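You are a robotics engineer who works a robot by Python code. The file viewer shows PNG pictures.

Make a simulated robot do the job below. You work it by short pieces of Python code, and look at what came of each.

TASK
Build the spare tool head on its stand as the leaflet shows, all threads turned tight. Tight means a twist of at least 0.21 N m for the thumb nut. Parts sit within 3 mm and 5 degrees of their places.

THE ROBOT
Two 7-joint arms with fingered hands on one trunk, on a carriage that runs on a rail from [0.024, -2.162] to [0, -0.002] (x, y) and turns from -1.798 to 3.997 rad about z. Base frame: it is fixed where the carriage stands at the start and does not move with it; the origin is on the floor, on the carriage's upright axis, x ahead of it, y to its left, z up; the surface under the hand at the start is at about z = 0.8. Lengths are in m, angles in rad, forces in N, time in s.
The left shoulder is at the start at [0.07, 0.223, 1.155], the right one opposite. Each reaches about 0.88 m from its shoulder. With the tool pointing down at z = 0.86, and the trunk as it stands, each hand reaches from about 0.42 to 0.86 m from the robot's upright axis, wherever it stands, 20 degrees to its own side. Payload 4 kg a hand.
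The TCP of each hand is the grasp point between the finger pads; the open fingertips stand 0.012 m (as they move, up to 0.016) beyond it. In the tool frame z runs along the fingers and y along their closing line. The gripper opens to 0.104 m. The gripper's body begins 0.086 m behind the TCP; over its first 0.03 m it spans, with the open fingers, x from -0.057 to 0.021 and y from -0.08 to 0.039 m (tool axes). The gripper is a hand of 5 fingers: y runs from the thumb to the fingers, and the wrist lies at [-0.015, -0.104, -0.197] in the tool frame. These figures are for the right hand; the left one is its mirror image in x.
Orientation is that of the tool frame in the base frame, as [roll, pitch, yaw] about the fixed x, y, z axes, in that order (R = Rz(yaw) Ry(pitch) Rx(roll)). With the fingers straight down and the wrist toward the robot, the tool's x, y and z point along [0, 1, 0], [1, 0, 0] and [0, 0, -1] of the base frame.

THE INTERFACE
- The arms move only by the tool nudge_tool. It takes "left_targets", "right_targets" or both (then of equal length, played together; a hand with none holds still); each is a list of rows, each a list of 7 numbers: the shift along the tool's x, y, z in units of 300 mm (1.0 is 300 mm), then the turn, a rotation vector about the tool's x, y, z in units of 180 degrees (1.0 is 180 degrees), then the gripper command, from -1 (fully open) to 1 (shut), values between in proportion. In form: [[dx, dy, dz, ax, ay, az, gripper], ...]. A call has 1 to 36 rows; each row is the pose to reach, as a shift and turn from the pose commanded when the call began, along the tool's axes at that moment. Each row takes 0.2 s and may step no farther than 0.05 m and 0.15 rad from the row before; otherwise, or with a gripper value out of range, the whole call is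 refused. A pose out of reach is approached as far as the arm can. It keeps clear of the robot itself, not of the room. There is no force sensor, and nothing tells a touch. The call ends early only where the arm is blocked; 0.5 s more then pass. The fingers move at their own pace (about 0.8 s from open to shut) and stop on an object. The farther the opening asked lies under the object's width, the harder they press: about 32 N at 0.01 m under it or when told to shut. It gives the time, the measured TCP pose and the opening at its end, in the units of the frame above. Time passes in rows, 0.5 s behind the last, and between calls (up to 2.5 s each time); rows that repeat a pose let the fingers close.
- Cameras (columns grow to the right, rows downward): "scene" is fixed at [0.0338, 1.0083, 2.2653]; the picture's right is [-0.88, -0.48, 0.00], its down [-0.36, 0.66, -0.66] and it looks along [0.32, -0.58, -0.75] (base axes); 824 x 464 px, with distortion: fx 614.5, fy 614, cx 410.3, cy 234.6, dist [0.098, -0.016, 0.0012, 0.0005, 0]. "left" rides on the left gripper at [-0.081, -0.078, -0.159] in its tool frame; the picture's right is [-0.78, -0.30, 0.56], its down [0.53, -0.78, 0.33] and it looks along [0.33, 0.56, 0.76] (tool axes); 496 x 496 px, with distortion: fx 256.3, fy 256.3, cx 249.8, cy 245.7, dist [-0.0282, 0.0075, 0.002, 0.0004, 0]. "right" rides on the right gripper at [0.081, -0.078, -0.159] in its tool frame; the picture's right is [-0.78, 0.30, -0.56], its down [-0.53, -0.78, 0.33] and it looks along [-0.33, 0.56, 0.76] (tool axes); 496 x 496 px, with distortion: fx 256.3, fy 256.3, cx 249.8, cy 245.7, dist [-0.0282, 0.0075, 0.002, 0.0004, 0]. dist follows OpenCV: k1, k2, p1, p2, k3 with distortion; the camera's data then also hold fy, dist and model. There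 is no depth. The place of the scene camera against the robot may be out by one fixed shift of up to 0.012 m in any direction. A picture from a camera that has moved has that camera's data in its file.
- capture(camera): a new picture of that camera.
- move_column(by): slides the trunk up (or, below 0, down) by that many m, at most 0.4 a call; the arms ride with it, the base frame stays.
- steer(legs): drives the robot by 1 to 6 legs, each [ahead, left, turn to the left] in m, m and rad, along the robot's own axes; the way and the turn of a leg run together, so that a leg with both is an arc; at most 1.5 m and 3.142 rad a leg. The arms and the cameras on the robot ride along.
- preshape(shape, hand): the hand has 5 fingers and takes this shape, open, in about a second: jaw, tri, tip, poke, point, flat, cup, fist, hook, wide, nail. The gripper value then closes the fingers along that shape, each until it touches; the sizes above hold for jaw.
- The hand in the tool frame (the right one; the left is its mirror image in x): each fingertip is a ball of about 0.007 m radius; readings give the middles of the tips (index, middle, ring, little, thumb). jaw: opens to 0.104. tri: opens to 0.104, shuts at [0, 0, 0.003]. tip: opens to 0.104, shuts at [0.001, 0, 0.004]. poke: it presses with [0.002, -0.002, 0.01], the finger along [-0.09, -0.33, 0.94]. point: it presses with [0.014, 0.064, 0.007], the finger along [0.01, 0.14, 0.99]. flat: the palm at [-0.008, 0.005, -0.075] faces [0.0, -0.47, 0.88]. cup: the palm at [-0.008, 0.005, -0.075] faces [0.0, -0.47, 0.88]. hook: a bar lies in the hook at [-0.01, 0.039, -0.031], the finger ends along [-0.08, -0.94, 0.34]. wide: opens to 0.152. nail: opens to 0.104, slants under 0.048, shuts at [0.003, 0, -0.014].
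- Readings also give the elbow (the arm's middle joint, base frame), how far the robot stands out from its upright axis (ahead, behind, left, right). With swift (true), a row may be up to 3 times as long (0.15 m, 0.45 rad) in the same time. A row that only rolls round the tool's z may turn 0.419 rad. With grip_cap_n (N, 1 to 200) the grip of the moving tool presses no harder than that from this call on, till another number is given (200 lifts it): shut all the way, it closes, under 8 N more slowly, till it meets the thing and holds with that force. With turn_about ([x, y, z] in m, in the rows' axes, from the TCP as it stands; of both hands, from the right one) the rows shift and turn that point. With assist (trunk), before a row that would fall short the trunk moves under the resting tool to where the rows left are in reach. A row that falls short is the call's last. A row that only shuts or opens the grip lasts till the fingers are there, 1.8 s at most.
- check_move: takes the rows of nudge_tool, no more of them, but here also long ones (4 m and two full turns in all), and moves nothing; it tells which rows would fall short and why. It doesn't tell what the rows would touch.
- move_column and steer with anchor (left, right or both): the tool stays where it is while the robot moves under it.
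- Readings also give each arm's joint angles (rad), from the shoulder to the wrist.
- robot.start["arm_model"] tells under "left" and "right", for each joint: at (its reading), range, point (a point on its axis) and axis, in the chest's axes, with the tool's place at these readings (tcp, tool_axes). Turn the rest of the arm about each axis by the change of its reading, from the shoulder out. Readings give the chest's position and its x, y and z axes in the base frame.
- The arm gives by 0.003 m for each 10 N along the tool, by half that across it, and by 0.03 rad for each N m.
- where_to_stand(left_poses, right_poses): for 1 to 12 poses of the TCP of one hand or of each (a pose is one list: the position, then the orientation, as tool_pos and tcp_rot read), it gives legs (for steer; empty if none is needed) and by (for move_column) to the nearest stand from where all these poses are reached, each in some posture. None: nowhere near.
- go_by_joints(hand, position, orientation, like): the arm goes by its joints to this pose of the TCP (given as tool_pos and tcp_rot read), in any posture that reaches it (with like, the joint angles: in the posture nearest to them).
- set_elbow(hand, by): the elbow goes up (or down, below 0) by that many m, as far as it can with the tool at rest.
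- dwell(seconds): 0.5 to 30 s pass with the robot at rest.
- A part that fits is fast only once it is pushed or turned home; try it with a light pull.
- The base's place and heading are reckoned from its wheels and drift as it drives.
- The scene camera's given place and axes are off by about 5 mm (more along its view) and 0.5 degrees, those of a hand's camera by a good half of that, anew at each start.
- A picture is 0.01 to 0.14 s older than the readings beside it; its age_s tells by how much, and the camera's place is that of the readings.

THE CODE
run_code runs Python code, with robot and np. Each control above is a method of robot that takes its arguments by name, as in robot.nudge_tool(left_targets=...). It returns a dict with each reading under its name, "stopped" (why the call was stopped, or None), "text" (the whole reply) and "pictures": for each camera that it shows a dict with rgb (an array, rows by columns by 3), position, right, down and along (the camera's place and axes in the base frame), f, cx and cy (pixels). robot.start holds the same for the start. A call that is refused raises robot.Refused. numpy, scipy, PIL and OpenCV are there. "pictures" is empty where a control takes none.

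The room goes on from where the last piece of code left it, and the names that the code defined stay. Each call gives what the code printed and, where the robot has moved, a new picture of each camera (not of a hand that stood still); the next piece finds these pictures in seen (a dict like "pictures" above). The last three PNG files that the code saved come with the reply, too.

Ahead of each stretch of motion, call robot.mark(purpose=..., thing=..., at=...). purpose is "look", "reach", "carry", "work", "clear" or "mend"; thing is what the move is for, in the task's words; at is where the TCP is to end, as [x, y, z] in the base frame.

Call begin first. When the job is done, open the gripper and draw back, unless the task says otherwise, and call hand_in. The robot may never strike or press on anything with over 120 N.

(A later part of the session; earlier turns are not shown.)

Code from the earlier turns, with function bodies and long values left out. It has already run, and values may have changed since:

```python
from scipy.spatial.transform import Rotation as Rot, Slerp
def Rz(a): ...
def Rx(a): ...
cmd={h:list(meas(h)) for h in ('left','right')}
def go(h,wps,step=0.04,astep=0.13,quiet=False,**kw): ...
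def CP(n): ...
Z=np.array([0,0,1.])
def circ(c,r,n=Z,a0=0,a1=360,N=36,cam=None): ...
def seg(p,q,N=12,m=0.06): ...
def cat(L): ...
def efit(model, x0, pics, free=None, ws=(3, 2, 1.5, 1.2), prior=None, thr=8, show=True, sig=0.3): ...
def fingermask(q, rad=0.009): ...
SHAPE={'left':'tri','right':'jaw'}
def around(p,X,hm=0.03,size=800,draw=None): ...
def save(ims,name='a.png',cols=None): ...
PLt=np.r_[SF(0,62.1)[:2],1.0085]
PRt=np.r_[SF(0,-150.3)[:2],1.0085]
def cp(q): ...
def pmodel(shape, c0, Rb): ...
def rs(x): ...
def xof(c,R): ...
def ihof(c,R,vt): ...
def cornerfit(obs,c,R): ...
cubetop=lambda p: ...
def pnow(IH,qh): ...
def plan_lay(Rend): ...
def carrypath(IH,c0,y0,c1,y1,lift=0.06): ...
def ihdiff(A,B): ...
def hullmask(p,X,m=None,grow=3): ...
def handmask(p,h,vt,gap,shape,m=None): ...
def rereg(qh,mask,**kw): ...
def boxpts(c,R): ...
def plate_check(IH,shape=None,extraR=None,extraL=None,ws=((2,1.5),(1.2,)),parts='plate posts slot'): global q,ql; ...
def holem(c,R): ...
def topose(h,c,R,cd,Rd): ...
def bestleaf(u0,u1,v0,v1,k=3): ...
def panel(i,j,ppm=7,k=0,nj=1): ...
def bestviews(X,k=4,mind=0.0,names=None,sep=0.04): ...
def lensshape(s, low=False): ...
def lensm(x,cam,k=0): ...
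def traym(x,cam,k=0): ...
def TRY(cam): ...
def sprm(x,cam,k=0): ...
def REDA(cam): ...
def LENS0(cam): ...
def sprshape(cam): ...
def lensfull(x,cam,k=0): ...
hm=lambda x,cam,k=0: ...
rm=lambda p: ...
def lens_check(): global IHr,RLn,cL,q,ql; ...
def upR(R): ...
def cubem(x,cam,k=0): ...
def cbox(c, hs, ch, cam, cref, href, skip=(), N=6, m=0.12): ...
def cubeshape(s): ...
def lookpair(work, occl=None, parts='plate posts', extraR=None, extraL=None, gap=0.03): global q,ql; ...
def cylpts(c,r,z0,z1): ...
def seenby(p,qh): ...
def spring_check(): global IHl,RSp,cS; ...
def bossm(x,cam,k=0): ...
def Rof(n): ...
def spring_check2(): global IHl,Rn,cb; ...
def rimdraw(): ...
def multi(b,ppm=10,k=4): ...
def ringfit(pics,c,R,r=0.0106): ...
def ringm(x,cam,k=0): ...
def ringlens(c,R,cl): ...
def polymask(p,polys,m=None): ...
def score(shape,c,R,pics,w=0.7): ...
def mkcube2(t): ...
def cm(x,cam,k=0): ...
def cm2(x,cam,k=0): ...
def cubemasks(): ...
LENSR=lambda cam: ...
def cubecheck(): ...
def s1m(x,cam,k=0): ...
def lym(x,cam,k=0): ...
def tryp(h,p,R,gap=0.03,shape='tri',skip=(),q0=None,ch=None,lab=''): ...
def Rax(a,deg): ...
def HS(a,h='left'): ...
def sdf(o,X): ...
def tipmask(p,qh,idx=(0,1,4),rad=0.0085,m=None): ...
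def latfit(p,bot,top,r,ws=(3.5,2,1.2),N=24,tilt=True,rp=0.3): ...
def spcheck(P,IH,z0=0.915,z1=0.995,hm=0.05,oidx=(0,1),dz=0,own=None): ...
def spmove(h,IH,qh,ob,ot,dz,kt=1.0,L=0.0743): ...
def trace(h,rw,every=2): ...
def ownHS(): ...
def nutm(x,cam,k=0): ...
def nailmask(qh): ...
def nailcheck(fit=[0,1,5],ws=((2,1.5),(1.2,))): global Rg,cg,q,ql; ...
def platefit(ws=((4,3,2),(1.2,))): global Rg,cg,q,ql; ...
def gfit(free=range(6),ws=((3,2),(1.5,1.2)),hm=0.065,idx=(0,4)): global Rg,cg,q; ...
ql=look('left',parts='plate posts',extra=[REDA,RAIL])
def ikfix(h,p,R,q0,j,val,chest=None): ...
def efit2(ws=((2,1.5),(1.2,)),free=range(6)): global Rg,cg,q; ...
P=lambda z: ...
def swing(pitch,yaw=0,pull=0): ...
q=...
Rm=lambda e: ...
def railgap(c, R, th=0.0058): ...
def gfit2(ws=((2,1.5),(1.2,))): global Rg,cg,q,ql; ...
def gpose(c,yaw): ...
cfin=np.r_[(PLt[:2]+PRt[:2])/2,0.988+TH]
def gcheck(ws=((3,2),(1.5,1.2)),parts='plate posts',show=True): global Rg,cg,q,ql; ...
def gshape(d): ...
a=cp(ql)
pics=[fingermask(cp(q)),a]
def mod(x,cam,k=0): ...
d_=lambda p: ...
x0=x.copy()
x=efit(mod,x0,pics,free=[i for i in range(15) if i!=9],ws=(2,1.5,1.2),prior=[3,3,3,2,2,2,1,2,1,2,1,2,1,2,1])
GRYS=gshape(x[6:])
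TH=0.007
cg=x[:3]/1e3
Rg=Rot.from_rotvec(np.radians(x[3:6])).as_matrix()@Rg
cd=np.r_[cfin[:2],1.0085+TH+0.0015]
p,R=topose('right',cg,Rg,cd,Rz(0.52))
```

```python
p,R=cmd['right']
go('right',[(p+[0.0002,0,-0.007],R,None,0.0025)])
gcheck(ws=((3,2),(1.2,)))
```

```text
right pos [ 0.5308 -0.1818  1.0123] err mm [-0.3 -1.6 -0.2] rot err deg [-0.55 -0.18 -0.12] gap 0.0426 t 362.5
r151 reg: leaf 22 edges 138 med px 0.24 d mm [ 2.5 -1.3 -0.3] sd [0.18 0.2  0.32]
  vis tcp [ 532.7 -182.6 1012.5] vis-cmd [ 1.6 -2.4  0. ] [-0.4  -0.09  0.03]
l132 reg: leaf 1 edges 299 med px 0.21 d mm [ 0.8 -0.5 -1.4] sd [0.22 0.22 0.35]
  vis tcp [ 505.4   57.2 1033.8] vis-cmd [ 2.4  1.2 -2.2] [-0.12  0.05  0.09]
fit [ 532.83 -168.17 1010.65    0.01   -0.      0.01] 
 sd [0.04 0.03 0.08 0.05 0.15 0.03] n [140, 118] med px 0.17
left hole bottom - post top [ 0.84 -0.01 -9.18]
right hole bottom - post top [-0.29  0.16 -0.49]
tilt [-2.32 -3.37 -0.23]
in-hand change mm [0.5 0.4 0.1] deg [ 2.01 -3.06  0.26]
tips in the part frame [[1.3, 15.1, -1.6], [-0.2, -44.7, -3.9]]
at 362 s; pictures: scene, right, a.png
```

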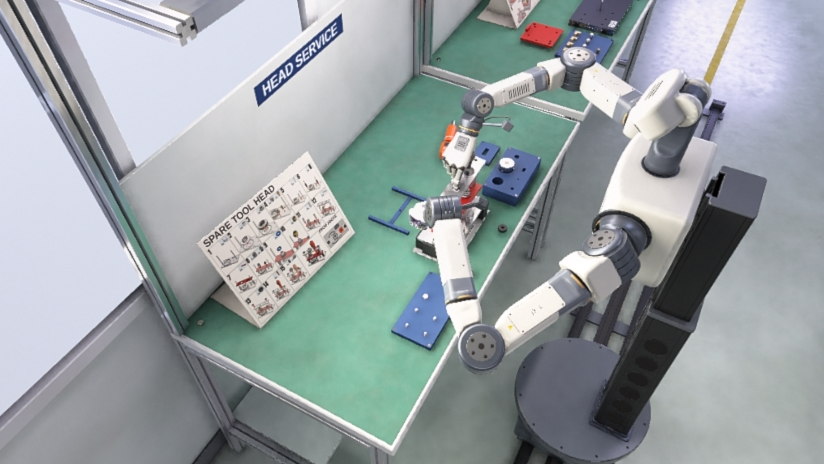

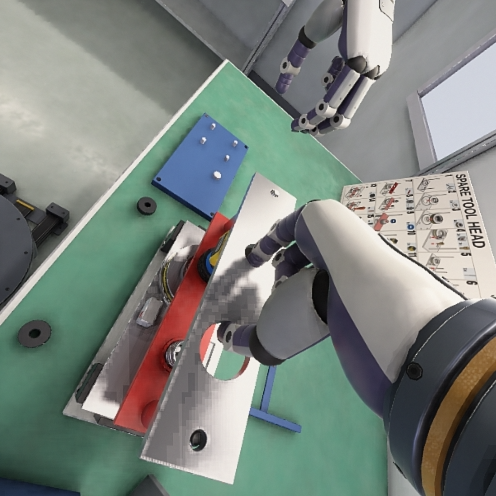

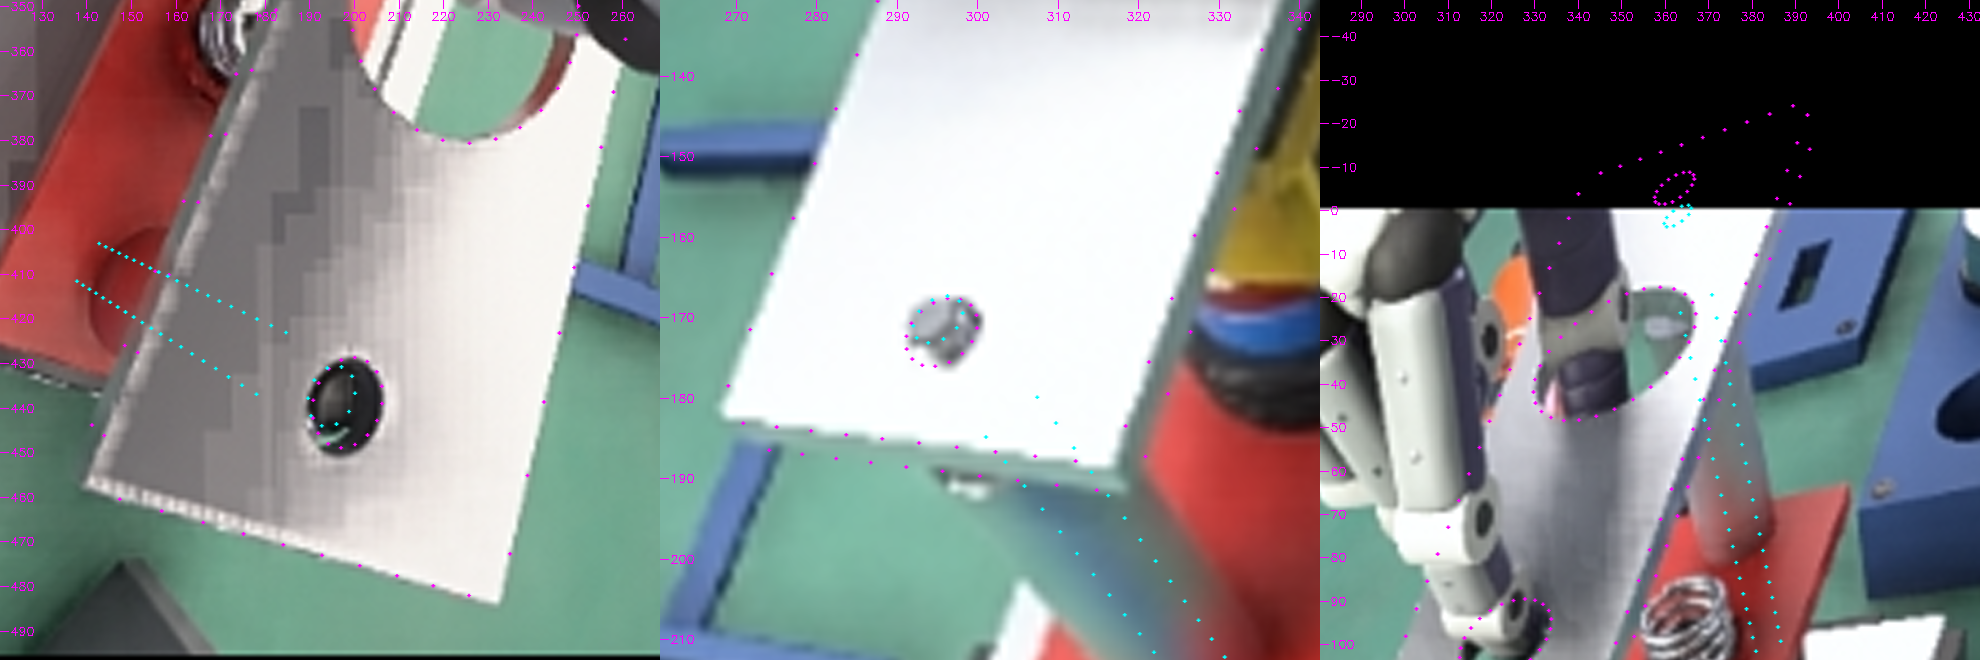

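```python
hc=cg+Rg@[0,-0.1063,-TH]
q0_=CP('r150')
arrow=lambda P_:np.array([P_+np.array([t,0,0]) for t in np.linspace(0.006,0.012,6)]+[P_+np.array([0,t,0]) for t in np.linspace(0.006,0.012,3)])
save([around(q,hc,0.012,900),around(q,hc,0.012,900,draw=[circ(hc,0.0046,Rg[:,2],N=24)[0],circ(hc+Rg[:,2]*TH,0.0046,Rg[:,2],N=24)[0],(circ(PRt,0.0036,Z,N=20)[0],(0,255,255)),(arrow(hc),(255,255,0))])],'a.png')
save([around(q0_,hc,0.012,900)],'b.png')
```

```text
at 362 s; pictures: a.png, b.png
```

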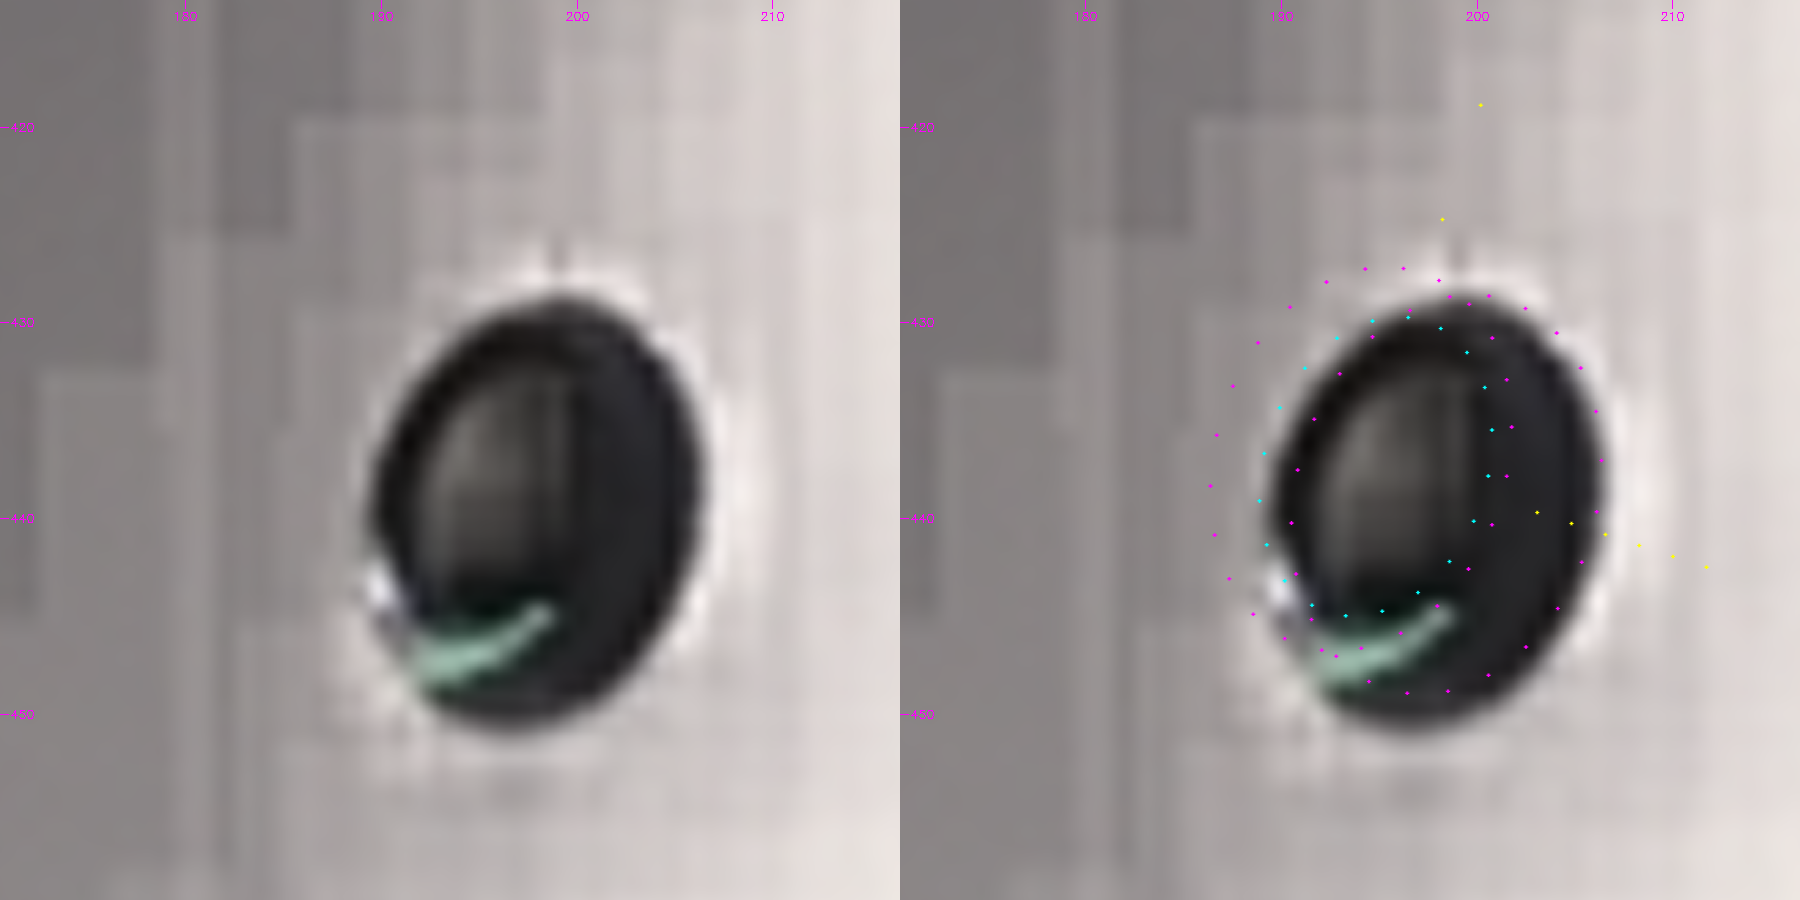

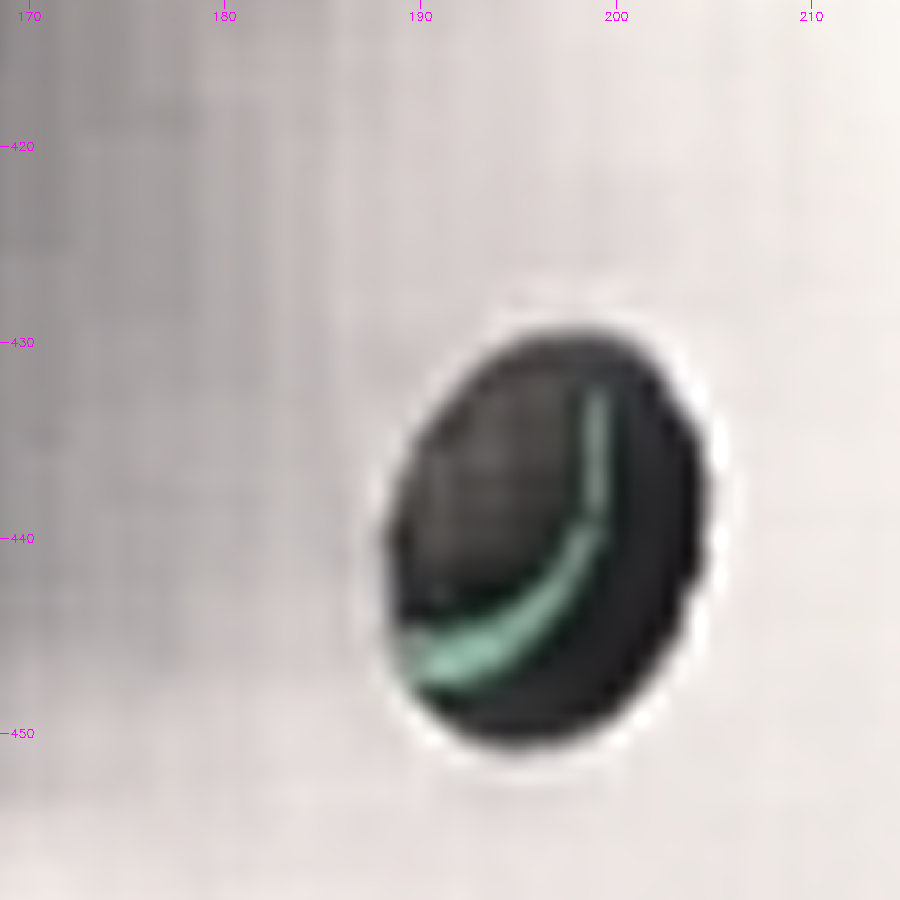

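```python
p,R=cmd['right'];dR=Rz(0.4)
p1=PLt+dR@(p-PLt)+[0,0.0004,0]
robot.mark(purpose='carry',thing='grey top plate',at=gpose(cfin,0.52)[0].tolist())
go('right',[(p1+Z*0.0025,dR@R,None)])
gcheck(ws=((3,2),(1.2,)))
hc=cg+Rg@[0,-0.1063,-TH];save([around(q,hc,0.012,700)],'b.png')
```

```text
right pos [ 0.5317 -0.181   1.0135] err mm [-0.2 -1.2 -1.5] rot err deg [-0.49  0.1   0.18] gap 0.0426 t 362.9
r152 reg: leaf 21 edges 144 med px 0.24 d mm [ 2.3 -0.2 -0.3] sd [0.18 0.2  0.3 ]
  vis tcp [ 533.2 -182.5 1014.4] vis-cmd [ 1.3 -2.7 -0.6] [-0.51  0.1   0.09]
l133 reg: leaf 1 edges 302 med px 0.22 d mm [ 0.6 -0.6 -1.5] sd [0.22 0.22 0.34]
  vis tcp [ 505.3   57.1 1033.7] vis-cmd [ 2.3  1.1 -2.3] [-0.13  0.04  0.11]
fit [ 533.17 -168.   1012.61    0.02   -0.03    0.  ] 
 sd [0.05 0.03 0.09 0.05 0.14 0.03] n [142, 125] med px 0.17
left hole bottom - post top [ 1.71  0.25 -6.29]
right hole bottom - post top [-1.03  0.36  0.51]
tilt [-1.83 -1.12 -0.72]
in-hand change mm [ 0.5  0.5 -0. ] deg [ 1.4  -1.01  1.21]
tips in the part frame [[1.1, 15.0, -1.8], [0.3, -44.9, -2.7]]
at 363 s; pictures: scene, a.png, b.png
```

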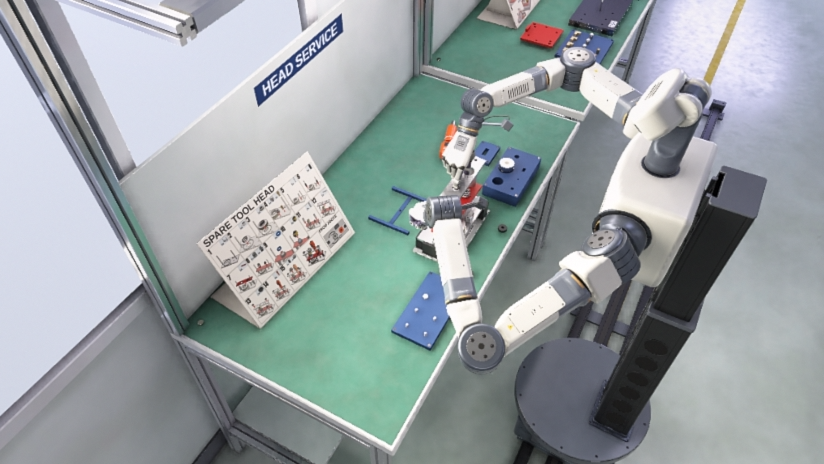

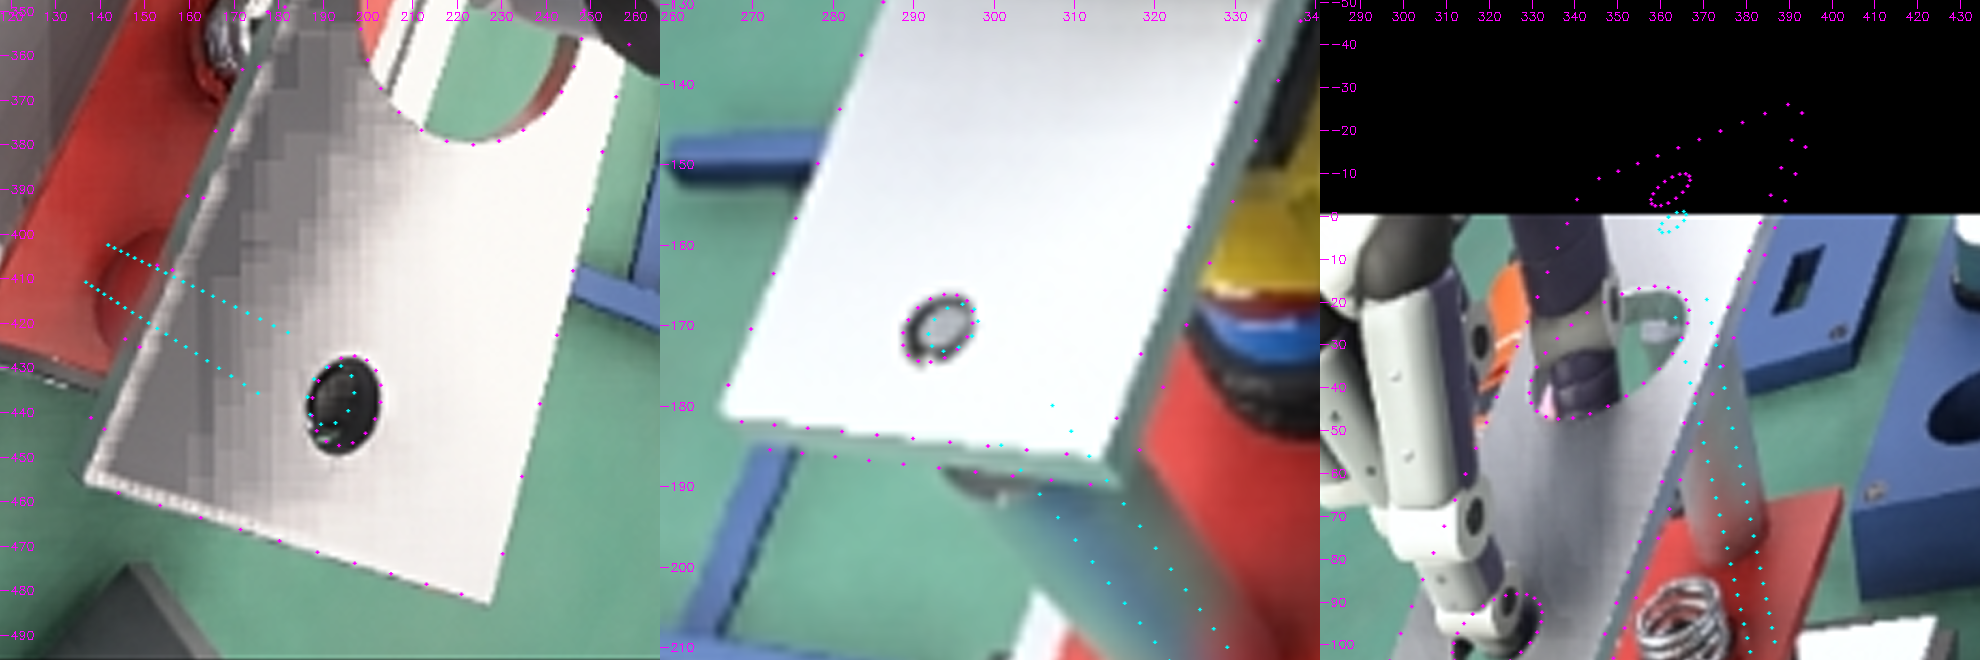

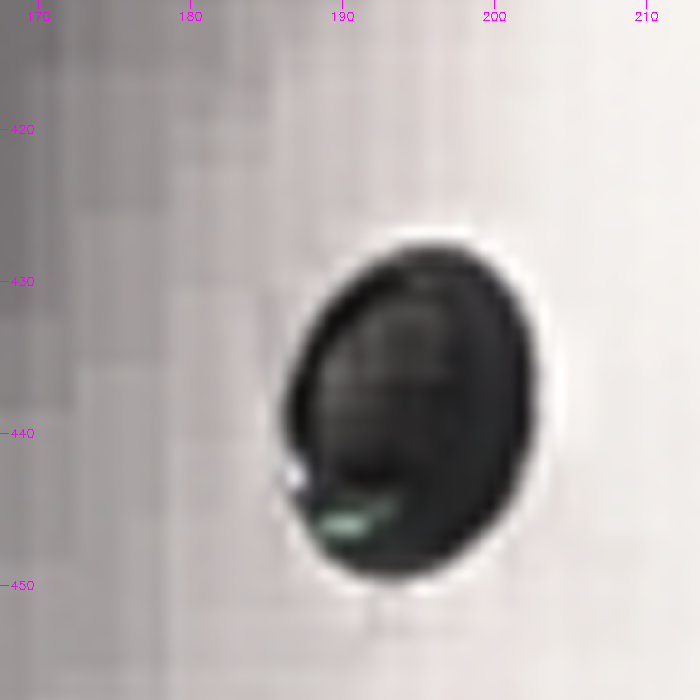

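```python
p,R=cmd['right']
go('right',[(p+Z*0.002,Rx(-0.9)@R,None)])
gcheck(ws=((3,2),(1.2,)))
hc=cg+Rg@[0,-0.1063,-TH];save([around(q,hc,0.012,700)],'b.png')
```

```text
right pos [ 0.5311 -0.1807  1.0153] err mm [-0.8 -0.9 -1.7] rot err deg [-0.28 -0.13  0.14] gap 0.042 t 363.6
r153 reg: leaf 22 edges 145 med px 0.26 d mm [2.5 0.1 0.7] sd [0.18 0.21 0.32]
  vis tcp [ 533.4 -181.7 1016.3] vis-cmd [ 1.5 -1.8 -0.6] [-0.11 -0.03  0.19]
l134 reg: leaf 1 edges 309 med px 0.21 d mm [ 0.7 -0.3 -1.1] sd [0.21 0.23 0.33]
  vis tcp [ 505.5   57.3 1034. ] vis-cmd [ 2.5  1.3 -2. ] [-0.11  0.07  0.08]
fit [ 533.56 -167.41 1013.95    0.02    0.01   -0.01] 
 sd [0.04 0.04 0.08 0.05 0.14 0.03] n [139, 126] med px 0.24
left hole bottom - post top [ 2.04  0.96 -3.79]
right hole bottom - post top [-0.83  1.    0.68]
tilt [-1.21 -0.03 -0.77]
in-hand change mm [0.3 0.3 0.5] deg [0.27 0.22 1.35]
tips in the part frame [[0.9, 15.2, -1.5], [0.3, -44.7, -1.3]]
at 364 s; pictures: scene, a.png, b.png
```

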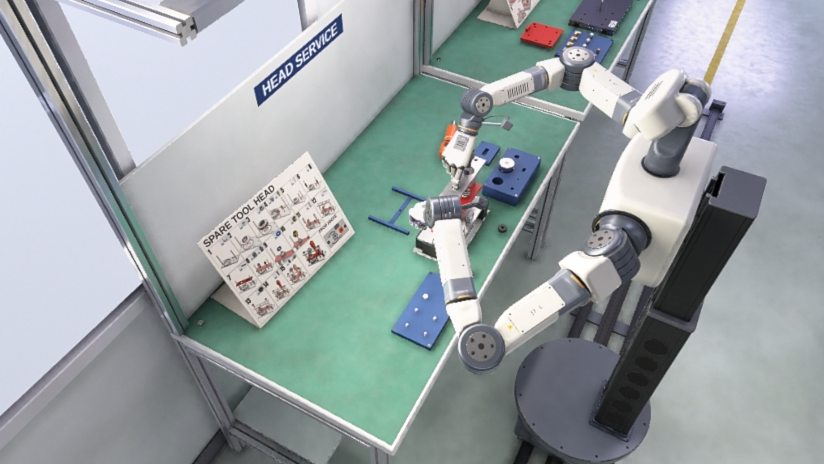

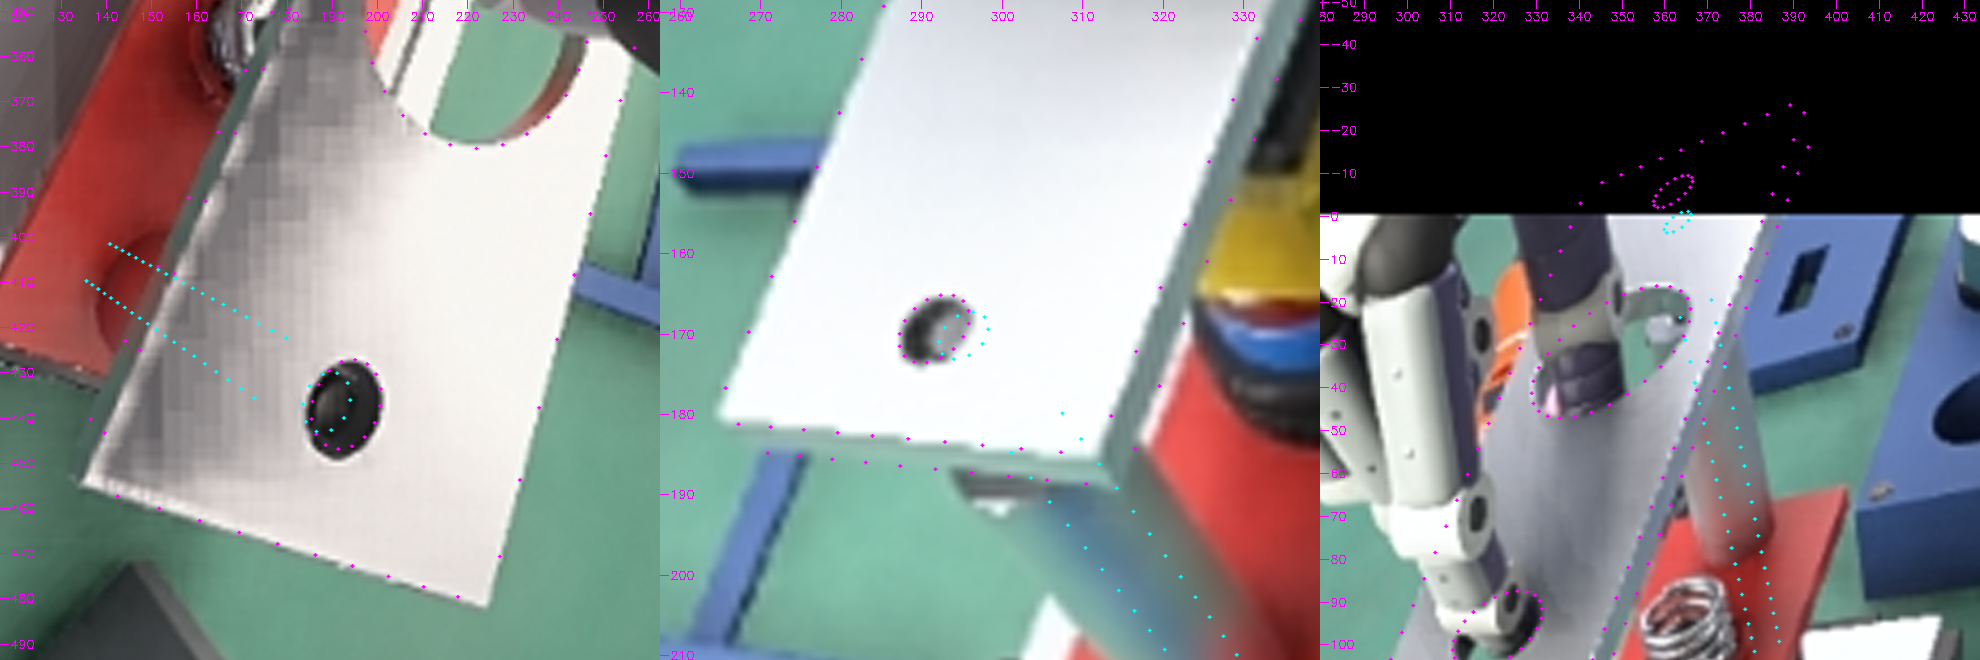

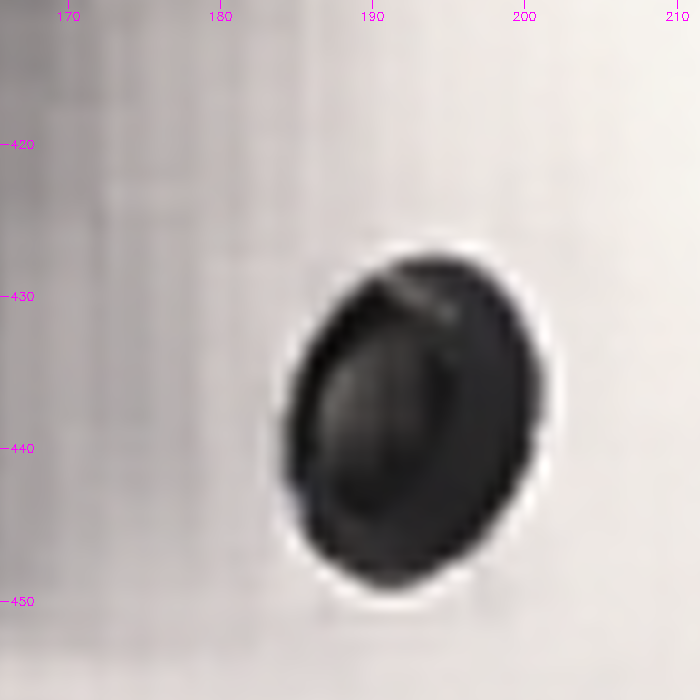

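```python
IHg=ihof(cg,Rg,q['vt'])
cd=np.r_[cfin[:2]+[0.0006,0.0002],cg[2]+0.0005]
p,R=topose('right',cg,Rg,cd,Rx(-1.2)@Rz(0.56))
go('right',[(p,R,None)])
gcheck(ws=((3,2),(1.2,)))
hc=cg+Rg@[0,-0.1063,-TH];save([around(q,hc,0.012,700)],'b.png')
```

```text
right pos [ 0.5311 -0.1813  1.0172] err mm [-1.  -0.6 -0.3] rot err deg [-0.16 -0.17 -0.22] gap 0.0418 t 364.1
r154 reg: leaf 21 edges 148 med px 0.27 d mm [ 1.4  0.1 -0.8] sd [0.19 0.22 0.29]
  vis tcp [ 534.4 -182.4 1017.1] vis-cmd [ 2.2 -1.6 -0.4] [-0.08 -0.11 -0.18]
l135 reg: leaf 1 edges 317 med px 0.21 d mm [ 0.4 -0.4 -1.3] sd [0.21 0.22 0.34]
  vis tcp [ 505.3   57.3 1034. ] vis-cmd [ 2.3  1.3 -2. ] [-0.12  0.03  0.1 ]
fit [ 534.31 -168.28 1015.04   -0.      0.      0.  ] 
 sd [0.04 0.03 0.07 0.04 0.14 0.03] n [143, 123] med px 0.21
left hole bottom - post top [ 2.02  0.1  -2.56]
right hole bottom - post top [0.67 0.13 1.63]
tilt [-1.13  0.03 -0.36]
in-hand change mm [ 0.1 -0.1 -0.3] deg [-0.04  0.1   0.04]
tips in the part frame [[1.0, 15.1, -1.8], [0.4, -44.6, -1.6]]
at 364 s; pictures: scene, a.png, b.png
```

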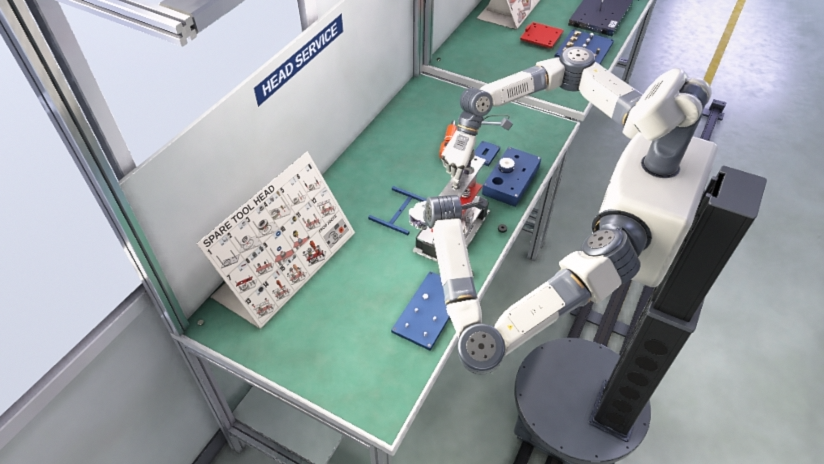

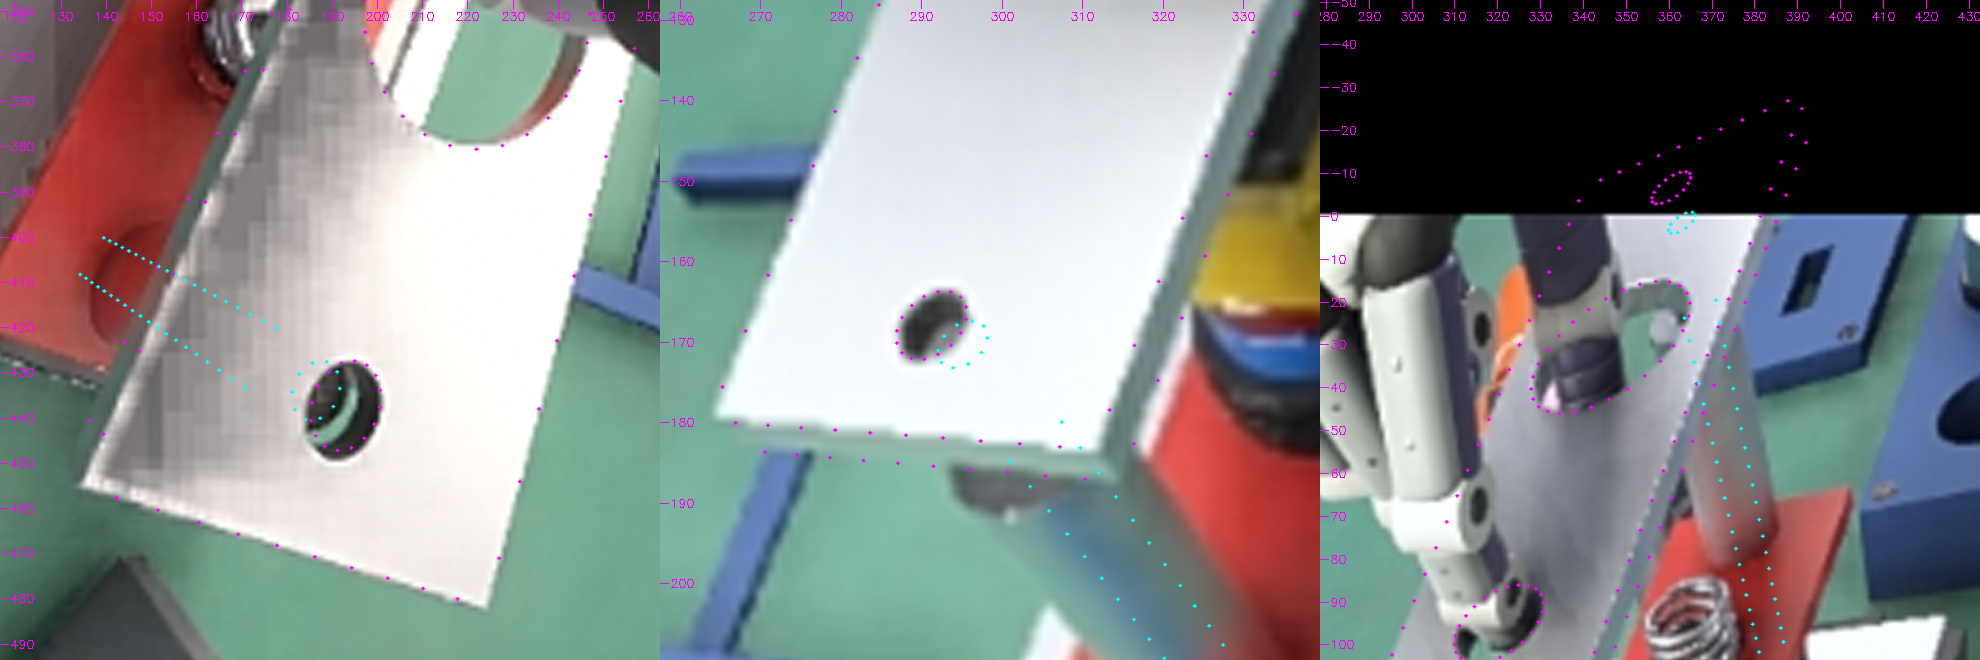

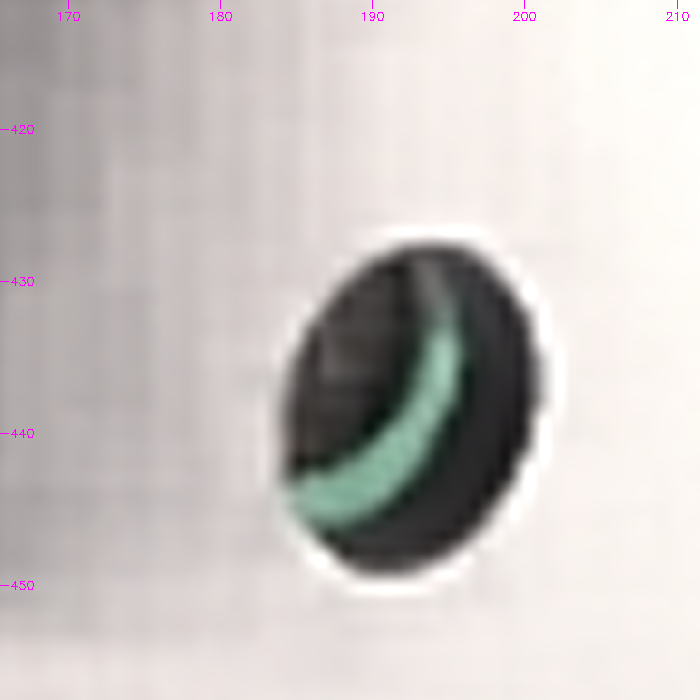

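```python
IHg=ihof(cg,Rg,q['vt'])
hr=cg+Rg@[0,-0.1063,-TH];Rd=Rz(0.47);hd=hr+[0,0,-0.0058]
cd=hd-Rd@[0,-0.1063,-TH]
p,R=topose('right',cg,Rg,cd,Rd)
go('right',[(p,R,None,0.0015)])
gcheck(ws=((3,2),(1.2,)))
```

```text
right pos [ 0.5318 -0.1823  1.013 ] err mm [ 0.2 -1.4 -0.5] rot err deg [-0.49 -0.02 -0.03] gap 0.0419 t 365.2
r155 reg: leaf 19 edges 141 med px 0.27 d mm [ 1.1 -0.3  0.6] sd [0.19 0.21 0.32]
  vis tcp [ 533.2 -182.6 1013.8] vis-cmd [ 1.5 -1.7  0.3] [-0.56 -0.   -0.02]
l136 reg: leaf 1 edges 302 med px 0.21 d mm [ 0.7 -0.5 -1.3] sd [0.22 0.22 0.34]
  vis tcp [ 505.3   57.2 1034. ] vis-cmd [ 2.3  1.2 -2. ] [-0.12  0.04  0.09]
fit [ 532.81 -168.24 1011.94    0.     -0.02    0.  ] 
 sd [0.04 0.03 0.08 0.05 0.15 0.03] n [139, 122] med px 0.17
left hole bottom - post top [ 0.88 -0.   -7.18]
right hole bottom - post top [-0.62  0.11  0.09]
tilt [-1.95 -2.32 -0.36]
in-hand change mm [ 0.2  0.2 -0. ] deg [ 1.51 -2.41  0.46]
tips in the part frame [[1.0, 15.0, -1.5], [0.8, -44.8, -2.8]]
at 365 s; pictures: scene, right, a.png
```

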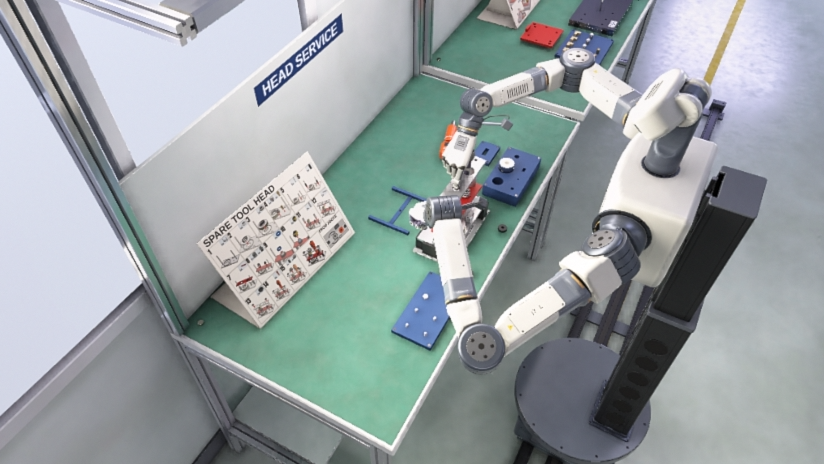

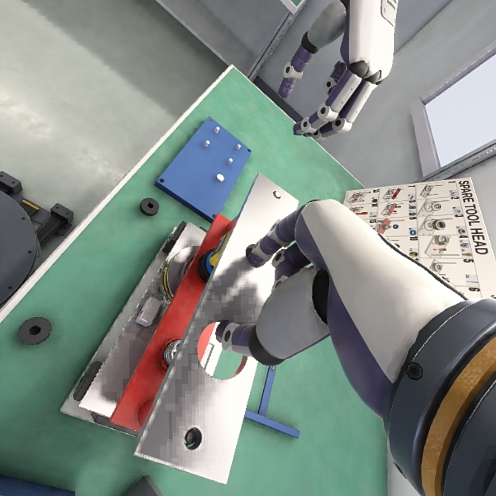

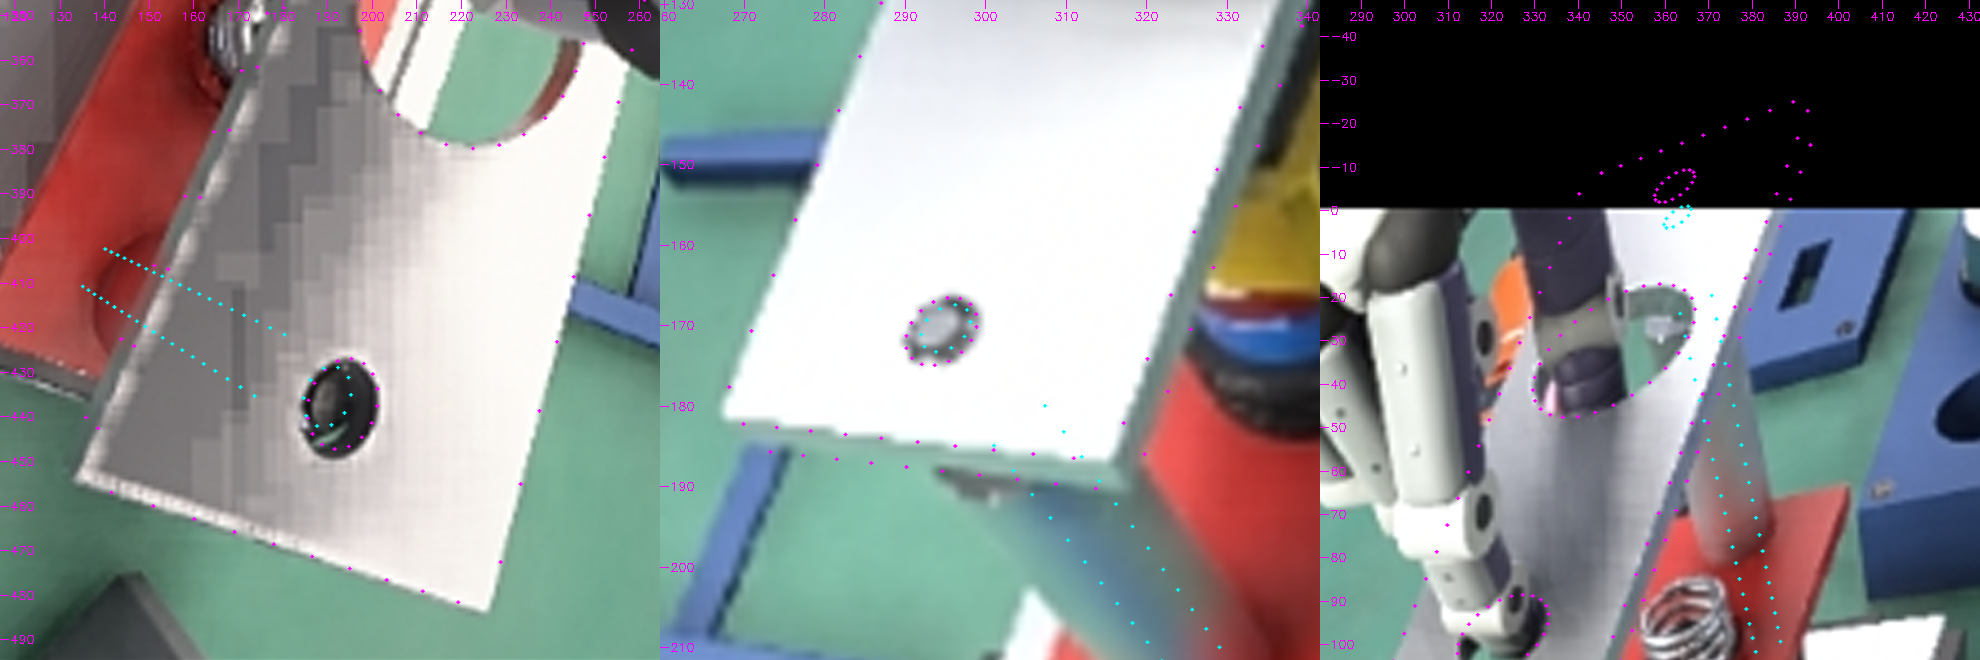

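```python
p,R=cmd['right'];dR=Rz(0.55)
p1=PLt+dR@(p-PLt)
robot.mark(purpose='mend',thing='grey top plate',at=gpose(cfin,0.52)[0].tolist())
go('right',[(p+Z*0.003,Rx(-1.0)@R,None),(p1+Z*0.0032,Rx(-1.0)@dR@R,None)])
gcheck(ws=((3,2),(1.2,)))
hc=cg+Rg@[0,-0.1063,-TH];save([around(q,hc,0.012,700)],'b.png')
```

```text
right pos [ 0.5332 -0.1821  1.0147] err mm [ 0.5 -1.2 -2. ] rot err deg [ 0.1   0.02 -0.17] gap 0.0423 t 365.9
r156 reg: leaf 19 edges 144 med px 0.22 d mm [ 2.7 -0.5  0. ] sd [0.18 0.21 0.31]
  vis tcp [ 534.7 -182.5 1015.6] vis-cmd [ 1.9 -1.6 -1.1] [ 0.12  0.1  -0.08]
l137 reg: leaf 1 edges 307 med px 0.22 d mm [ 0.6 -0.5 -1.3] sd [0.22 0.23 0.33]
  vis tcp [ 505.5   57.2 1033.9] vis-cmd [ 2.5  1.2 -2.1] [-0.1   0.06  0.1 ]
fit [ 534.63 -168.19 1013.58   -0.01   -0.01    0.  ] 
 sd [0.04 0.04 0.08 0.05 0.14 0.03] n [139, 123] med px 0.19
left hole bottom - post top [ 0.31  0.16 -4.02]
right hole bottom - post top [3.05 0.24 0.19]
tilt [-1.13 -0.13  0.74]
in-hand change mm [-0.3  0.2  0. ] deg [ 0.35 -0.33 -0.15]
tips in the part frame [[0.5, 15.5, -1.2], [-0.0, -44.7, -1.9]]
at 366 s; pictures: scene, a.png, b.png
```

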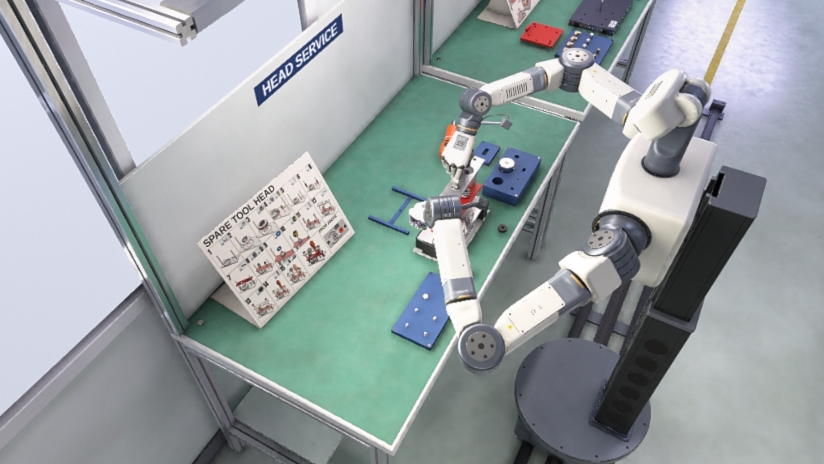

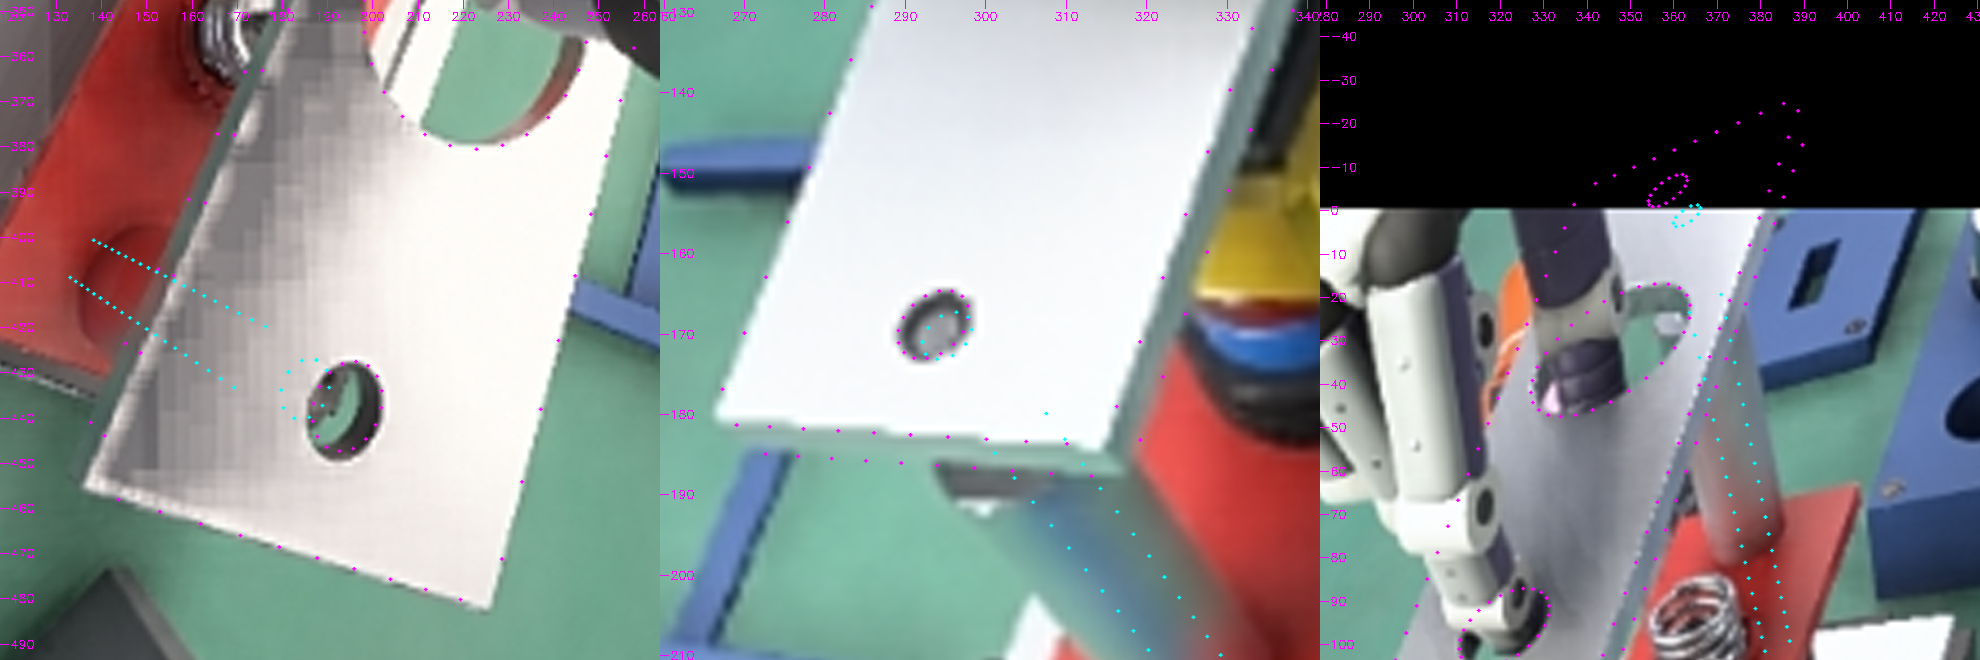

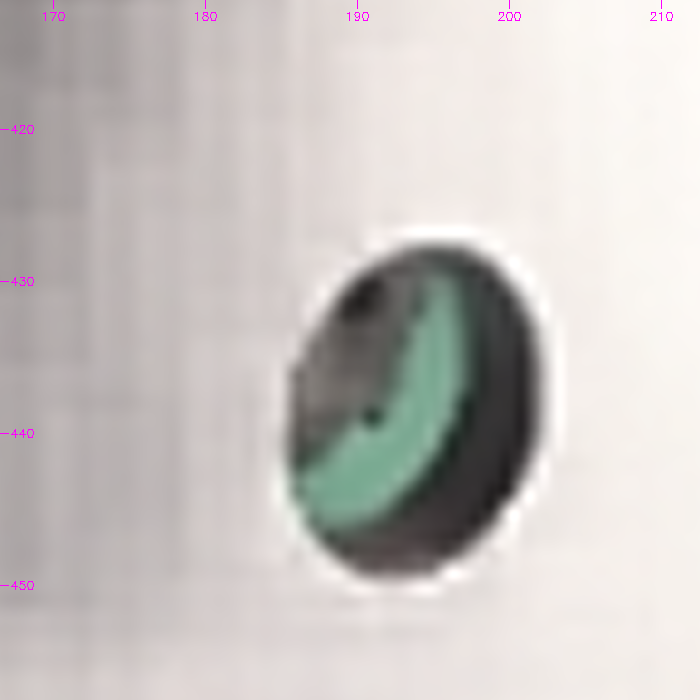

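```python
p,R=cmd['right'];dR=Rz(-0.36)
p1=PLt+dR@(p-PLt)+[0.0002,0.0002,0]
go('right',[(p1-Z*0.0008,dR@R,None)])
gcheck(ws=((3,2),(1.2,)))
hc=cg+Rg@[0,-0.1063,-TH];save([around(q,hc,0.012,700)],'b.png')
```

```text
right pos [ 0.5317 -0.1813  1.014 ] err mm [-0.5 -0.6 -1.9] rot err deg [ 0.11 -0.04  0.19] gap 0.0422 t 366.6
r157 reg: leaf 19 edges 148 med px 0.25 d mm [ 2.7 -0.9  0.4] sd [0.17 0.2  0.31]
  vis tcp [ 533.6 -182.  1015.1] vis-cmd [ 1.4 -1.2 -0.8] [0.2  0.04 0.21]
l138 reg: leaf 1 edges 305 med px 0.22 d mm [ 0.6 -0.4 -1.2] sd [0.21 0.22 0.34]
  vis tcp [ 505.4   57.2 1034.1] vis-cmd [ 2.4  1.2 -1.9] [-0.11  0.05  0.1 ]
fit [ 533.74 -167.66 1013.24   -0.     -0.02   -0.  ] 
 sd [0.04 0.03 0.08 0.05 0.14 0.03] n [140, 129] med px 0.2
left hole bottom - post top [ 0.32  0.72 -4.13]
right hole bottom - post top [ 1.3   0.77 -0.4 ]
tilt [-1.   -0.25  0.27]
in-hand change mm [-0.4  0.2 -0.1] deg [ 0.29 -0.4   0.26]
tips in the part frame [[0.2, 15.5, -1.3], [0.2, -44.8, -1.9]]
at 367 s; pictures: scene, a.png, b.png
```

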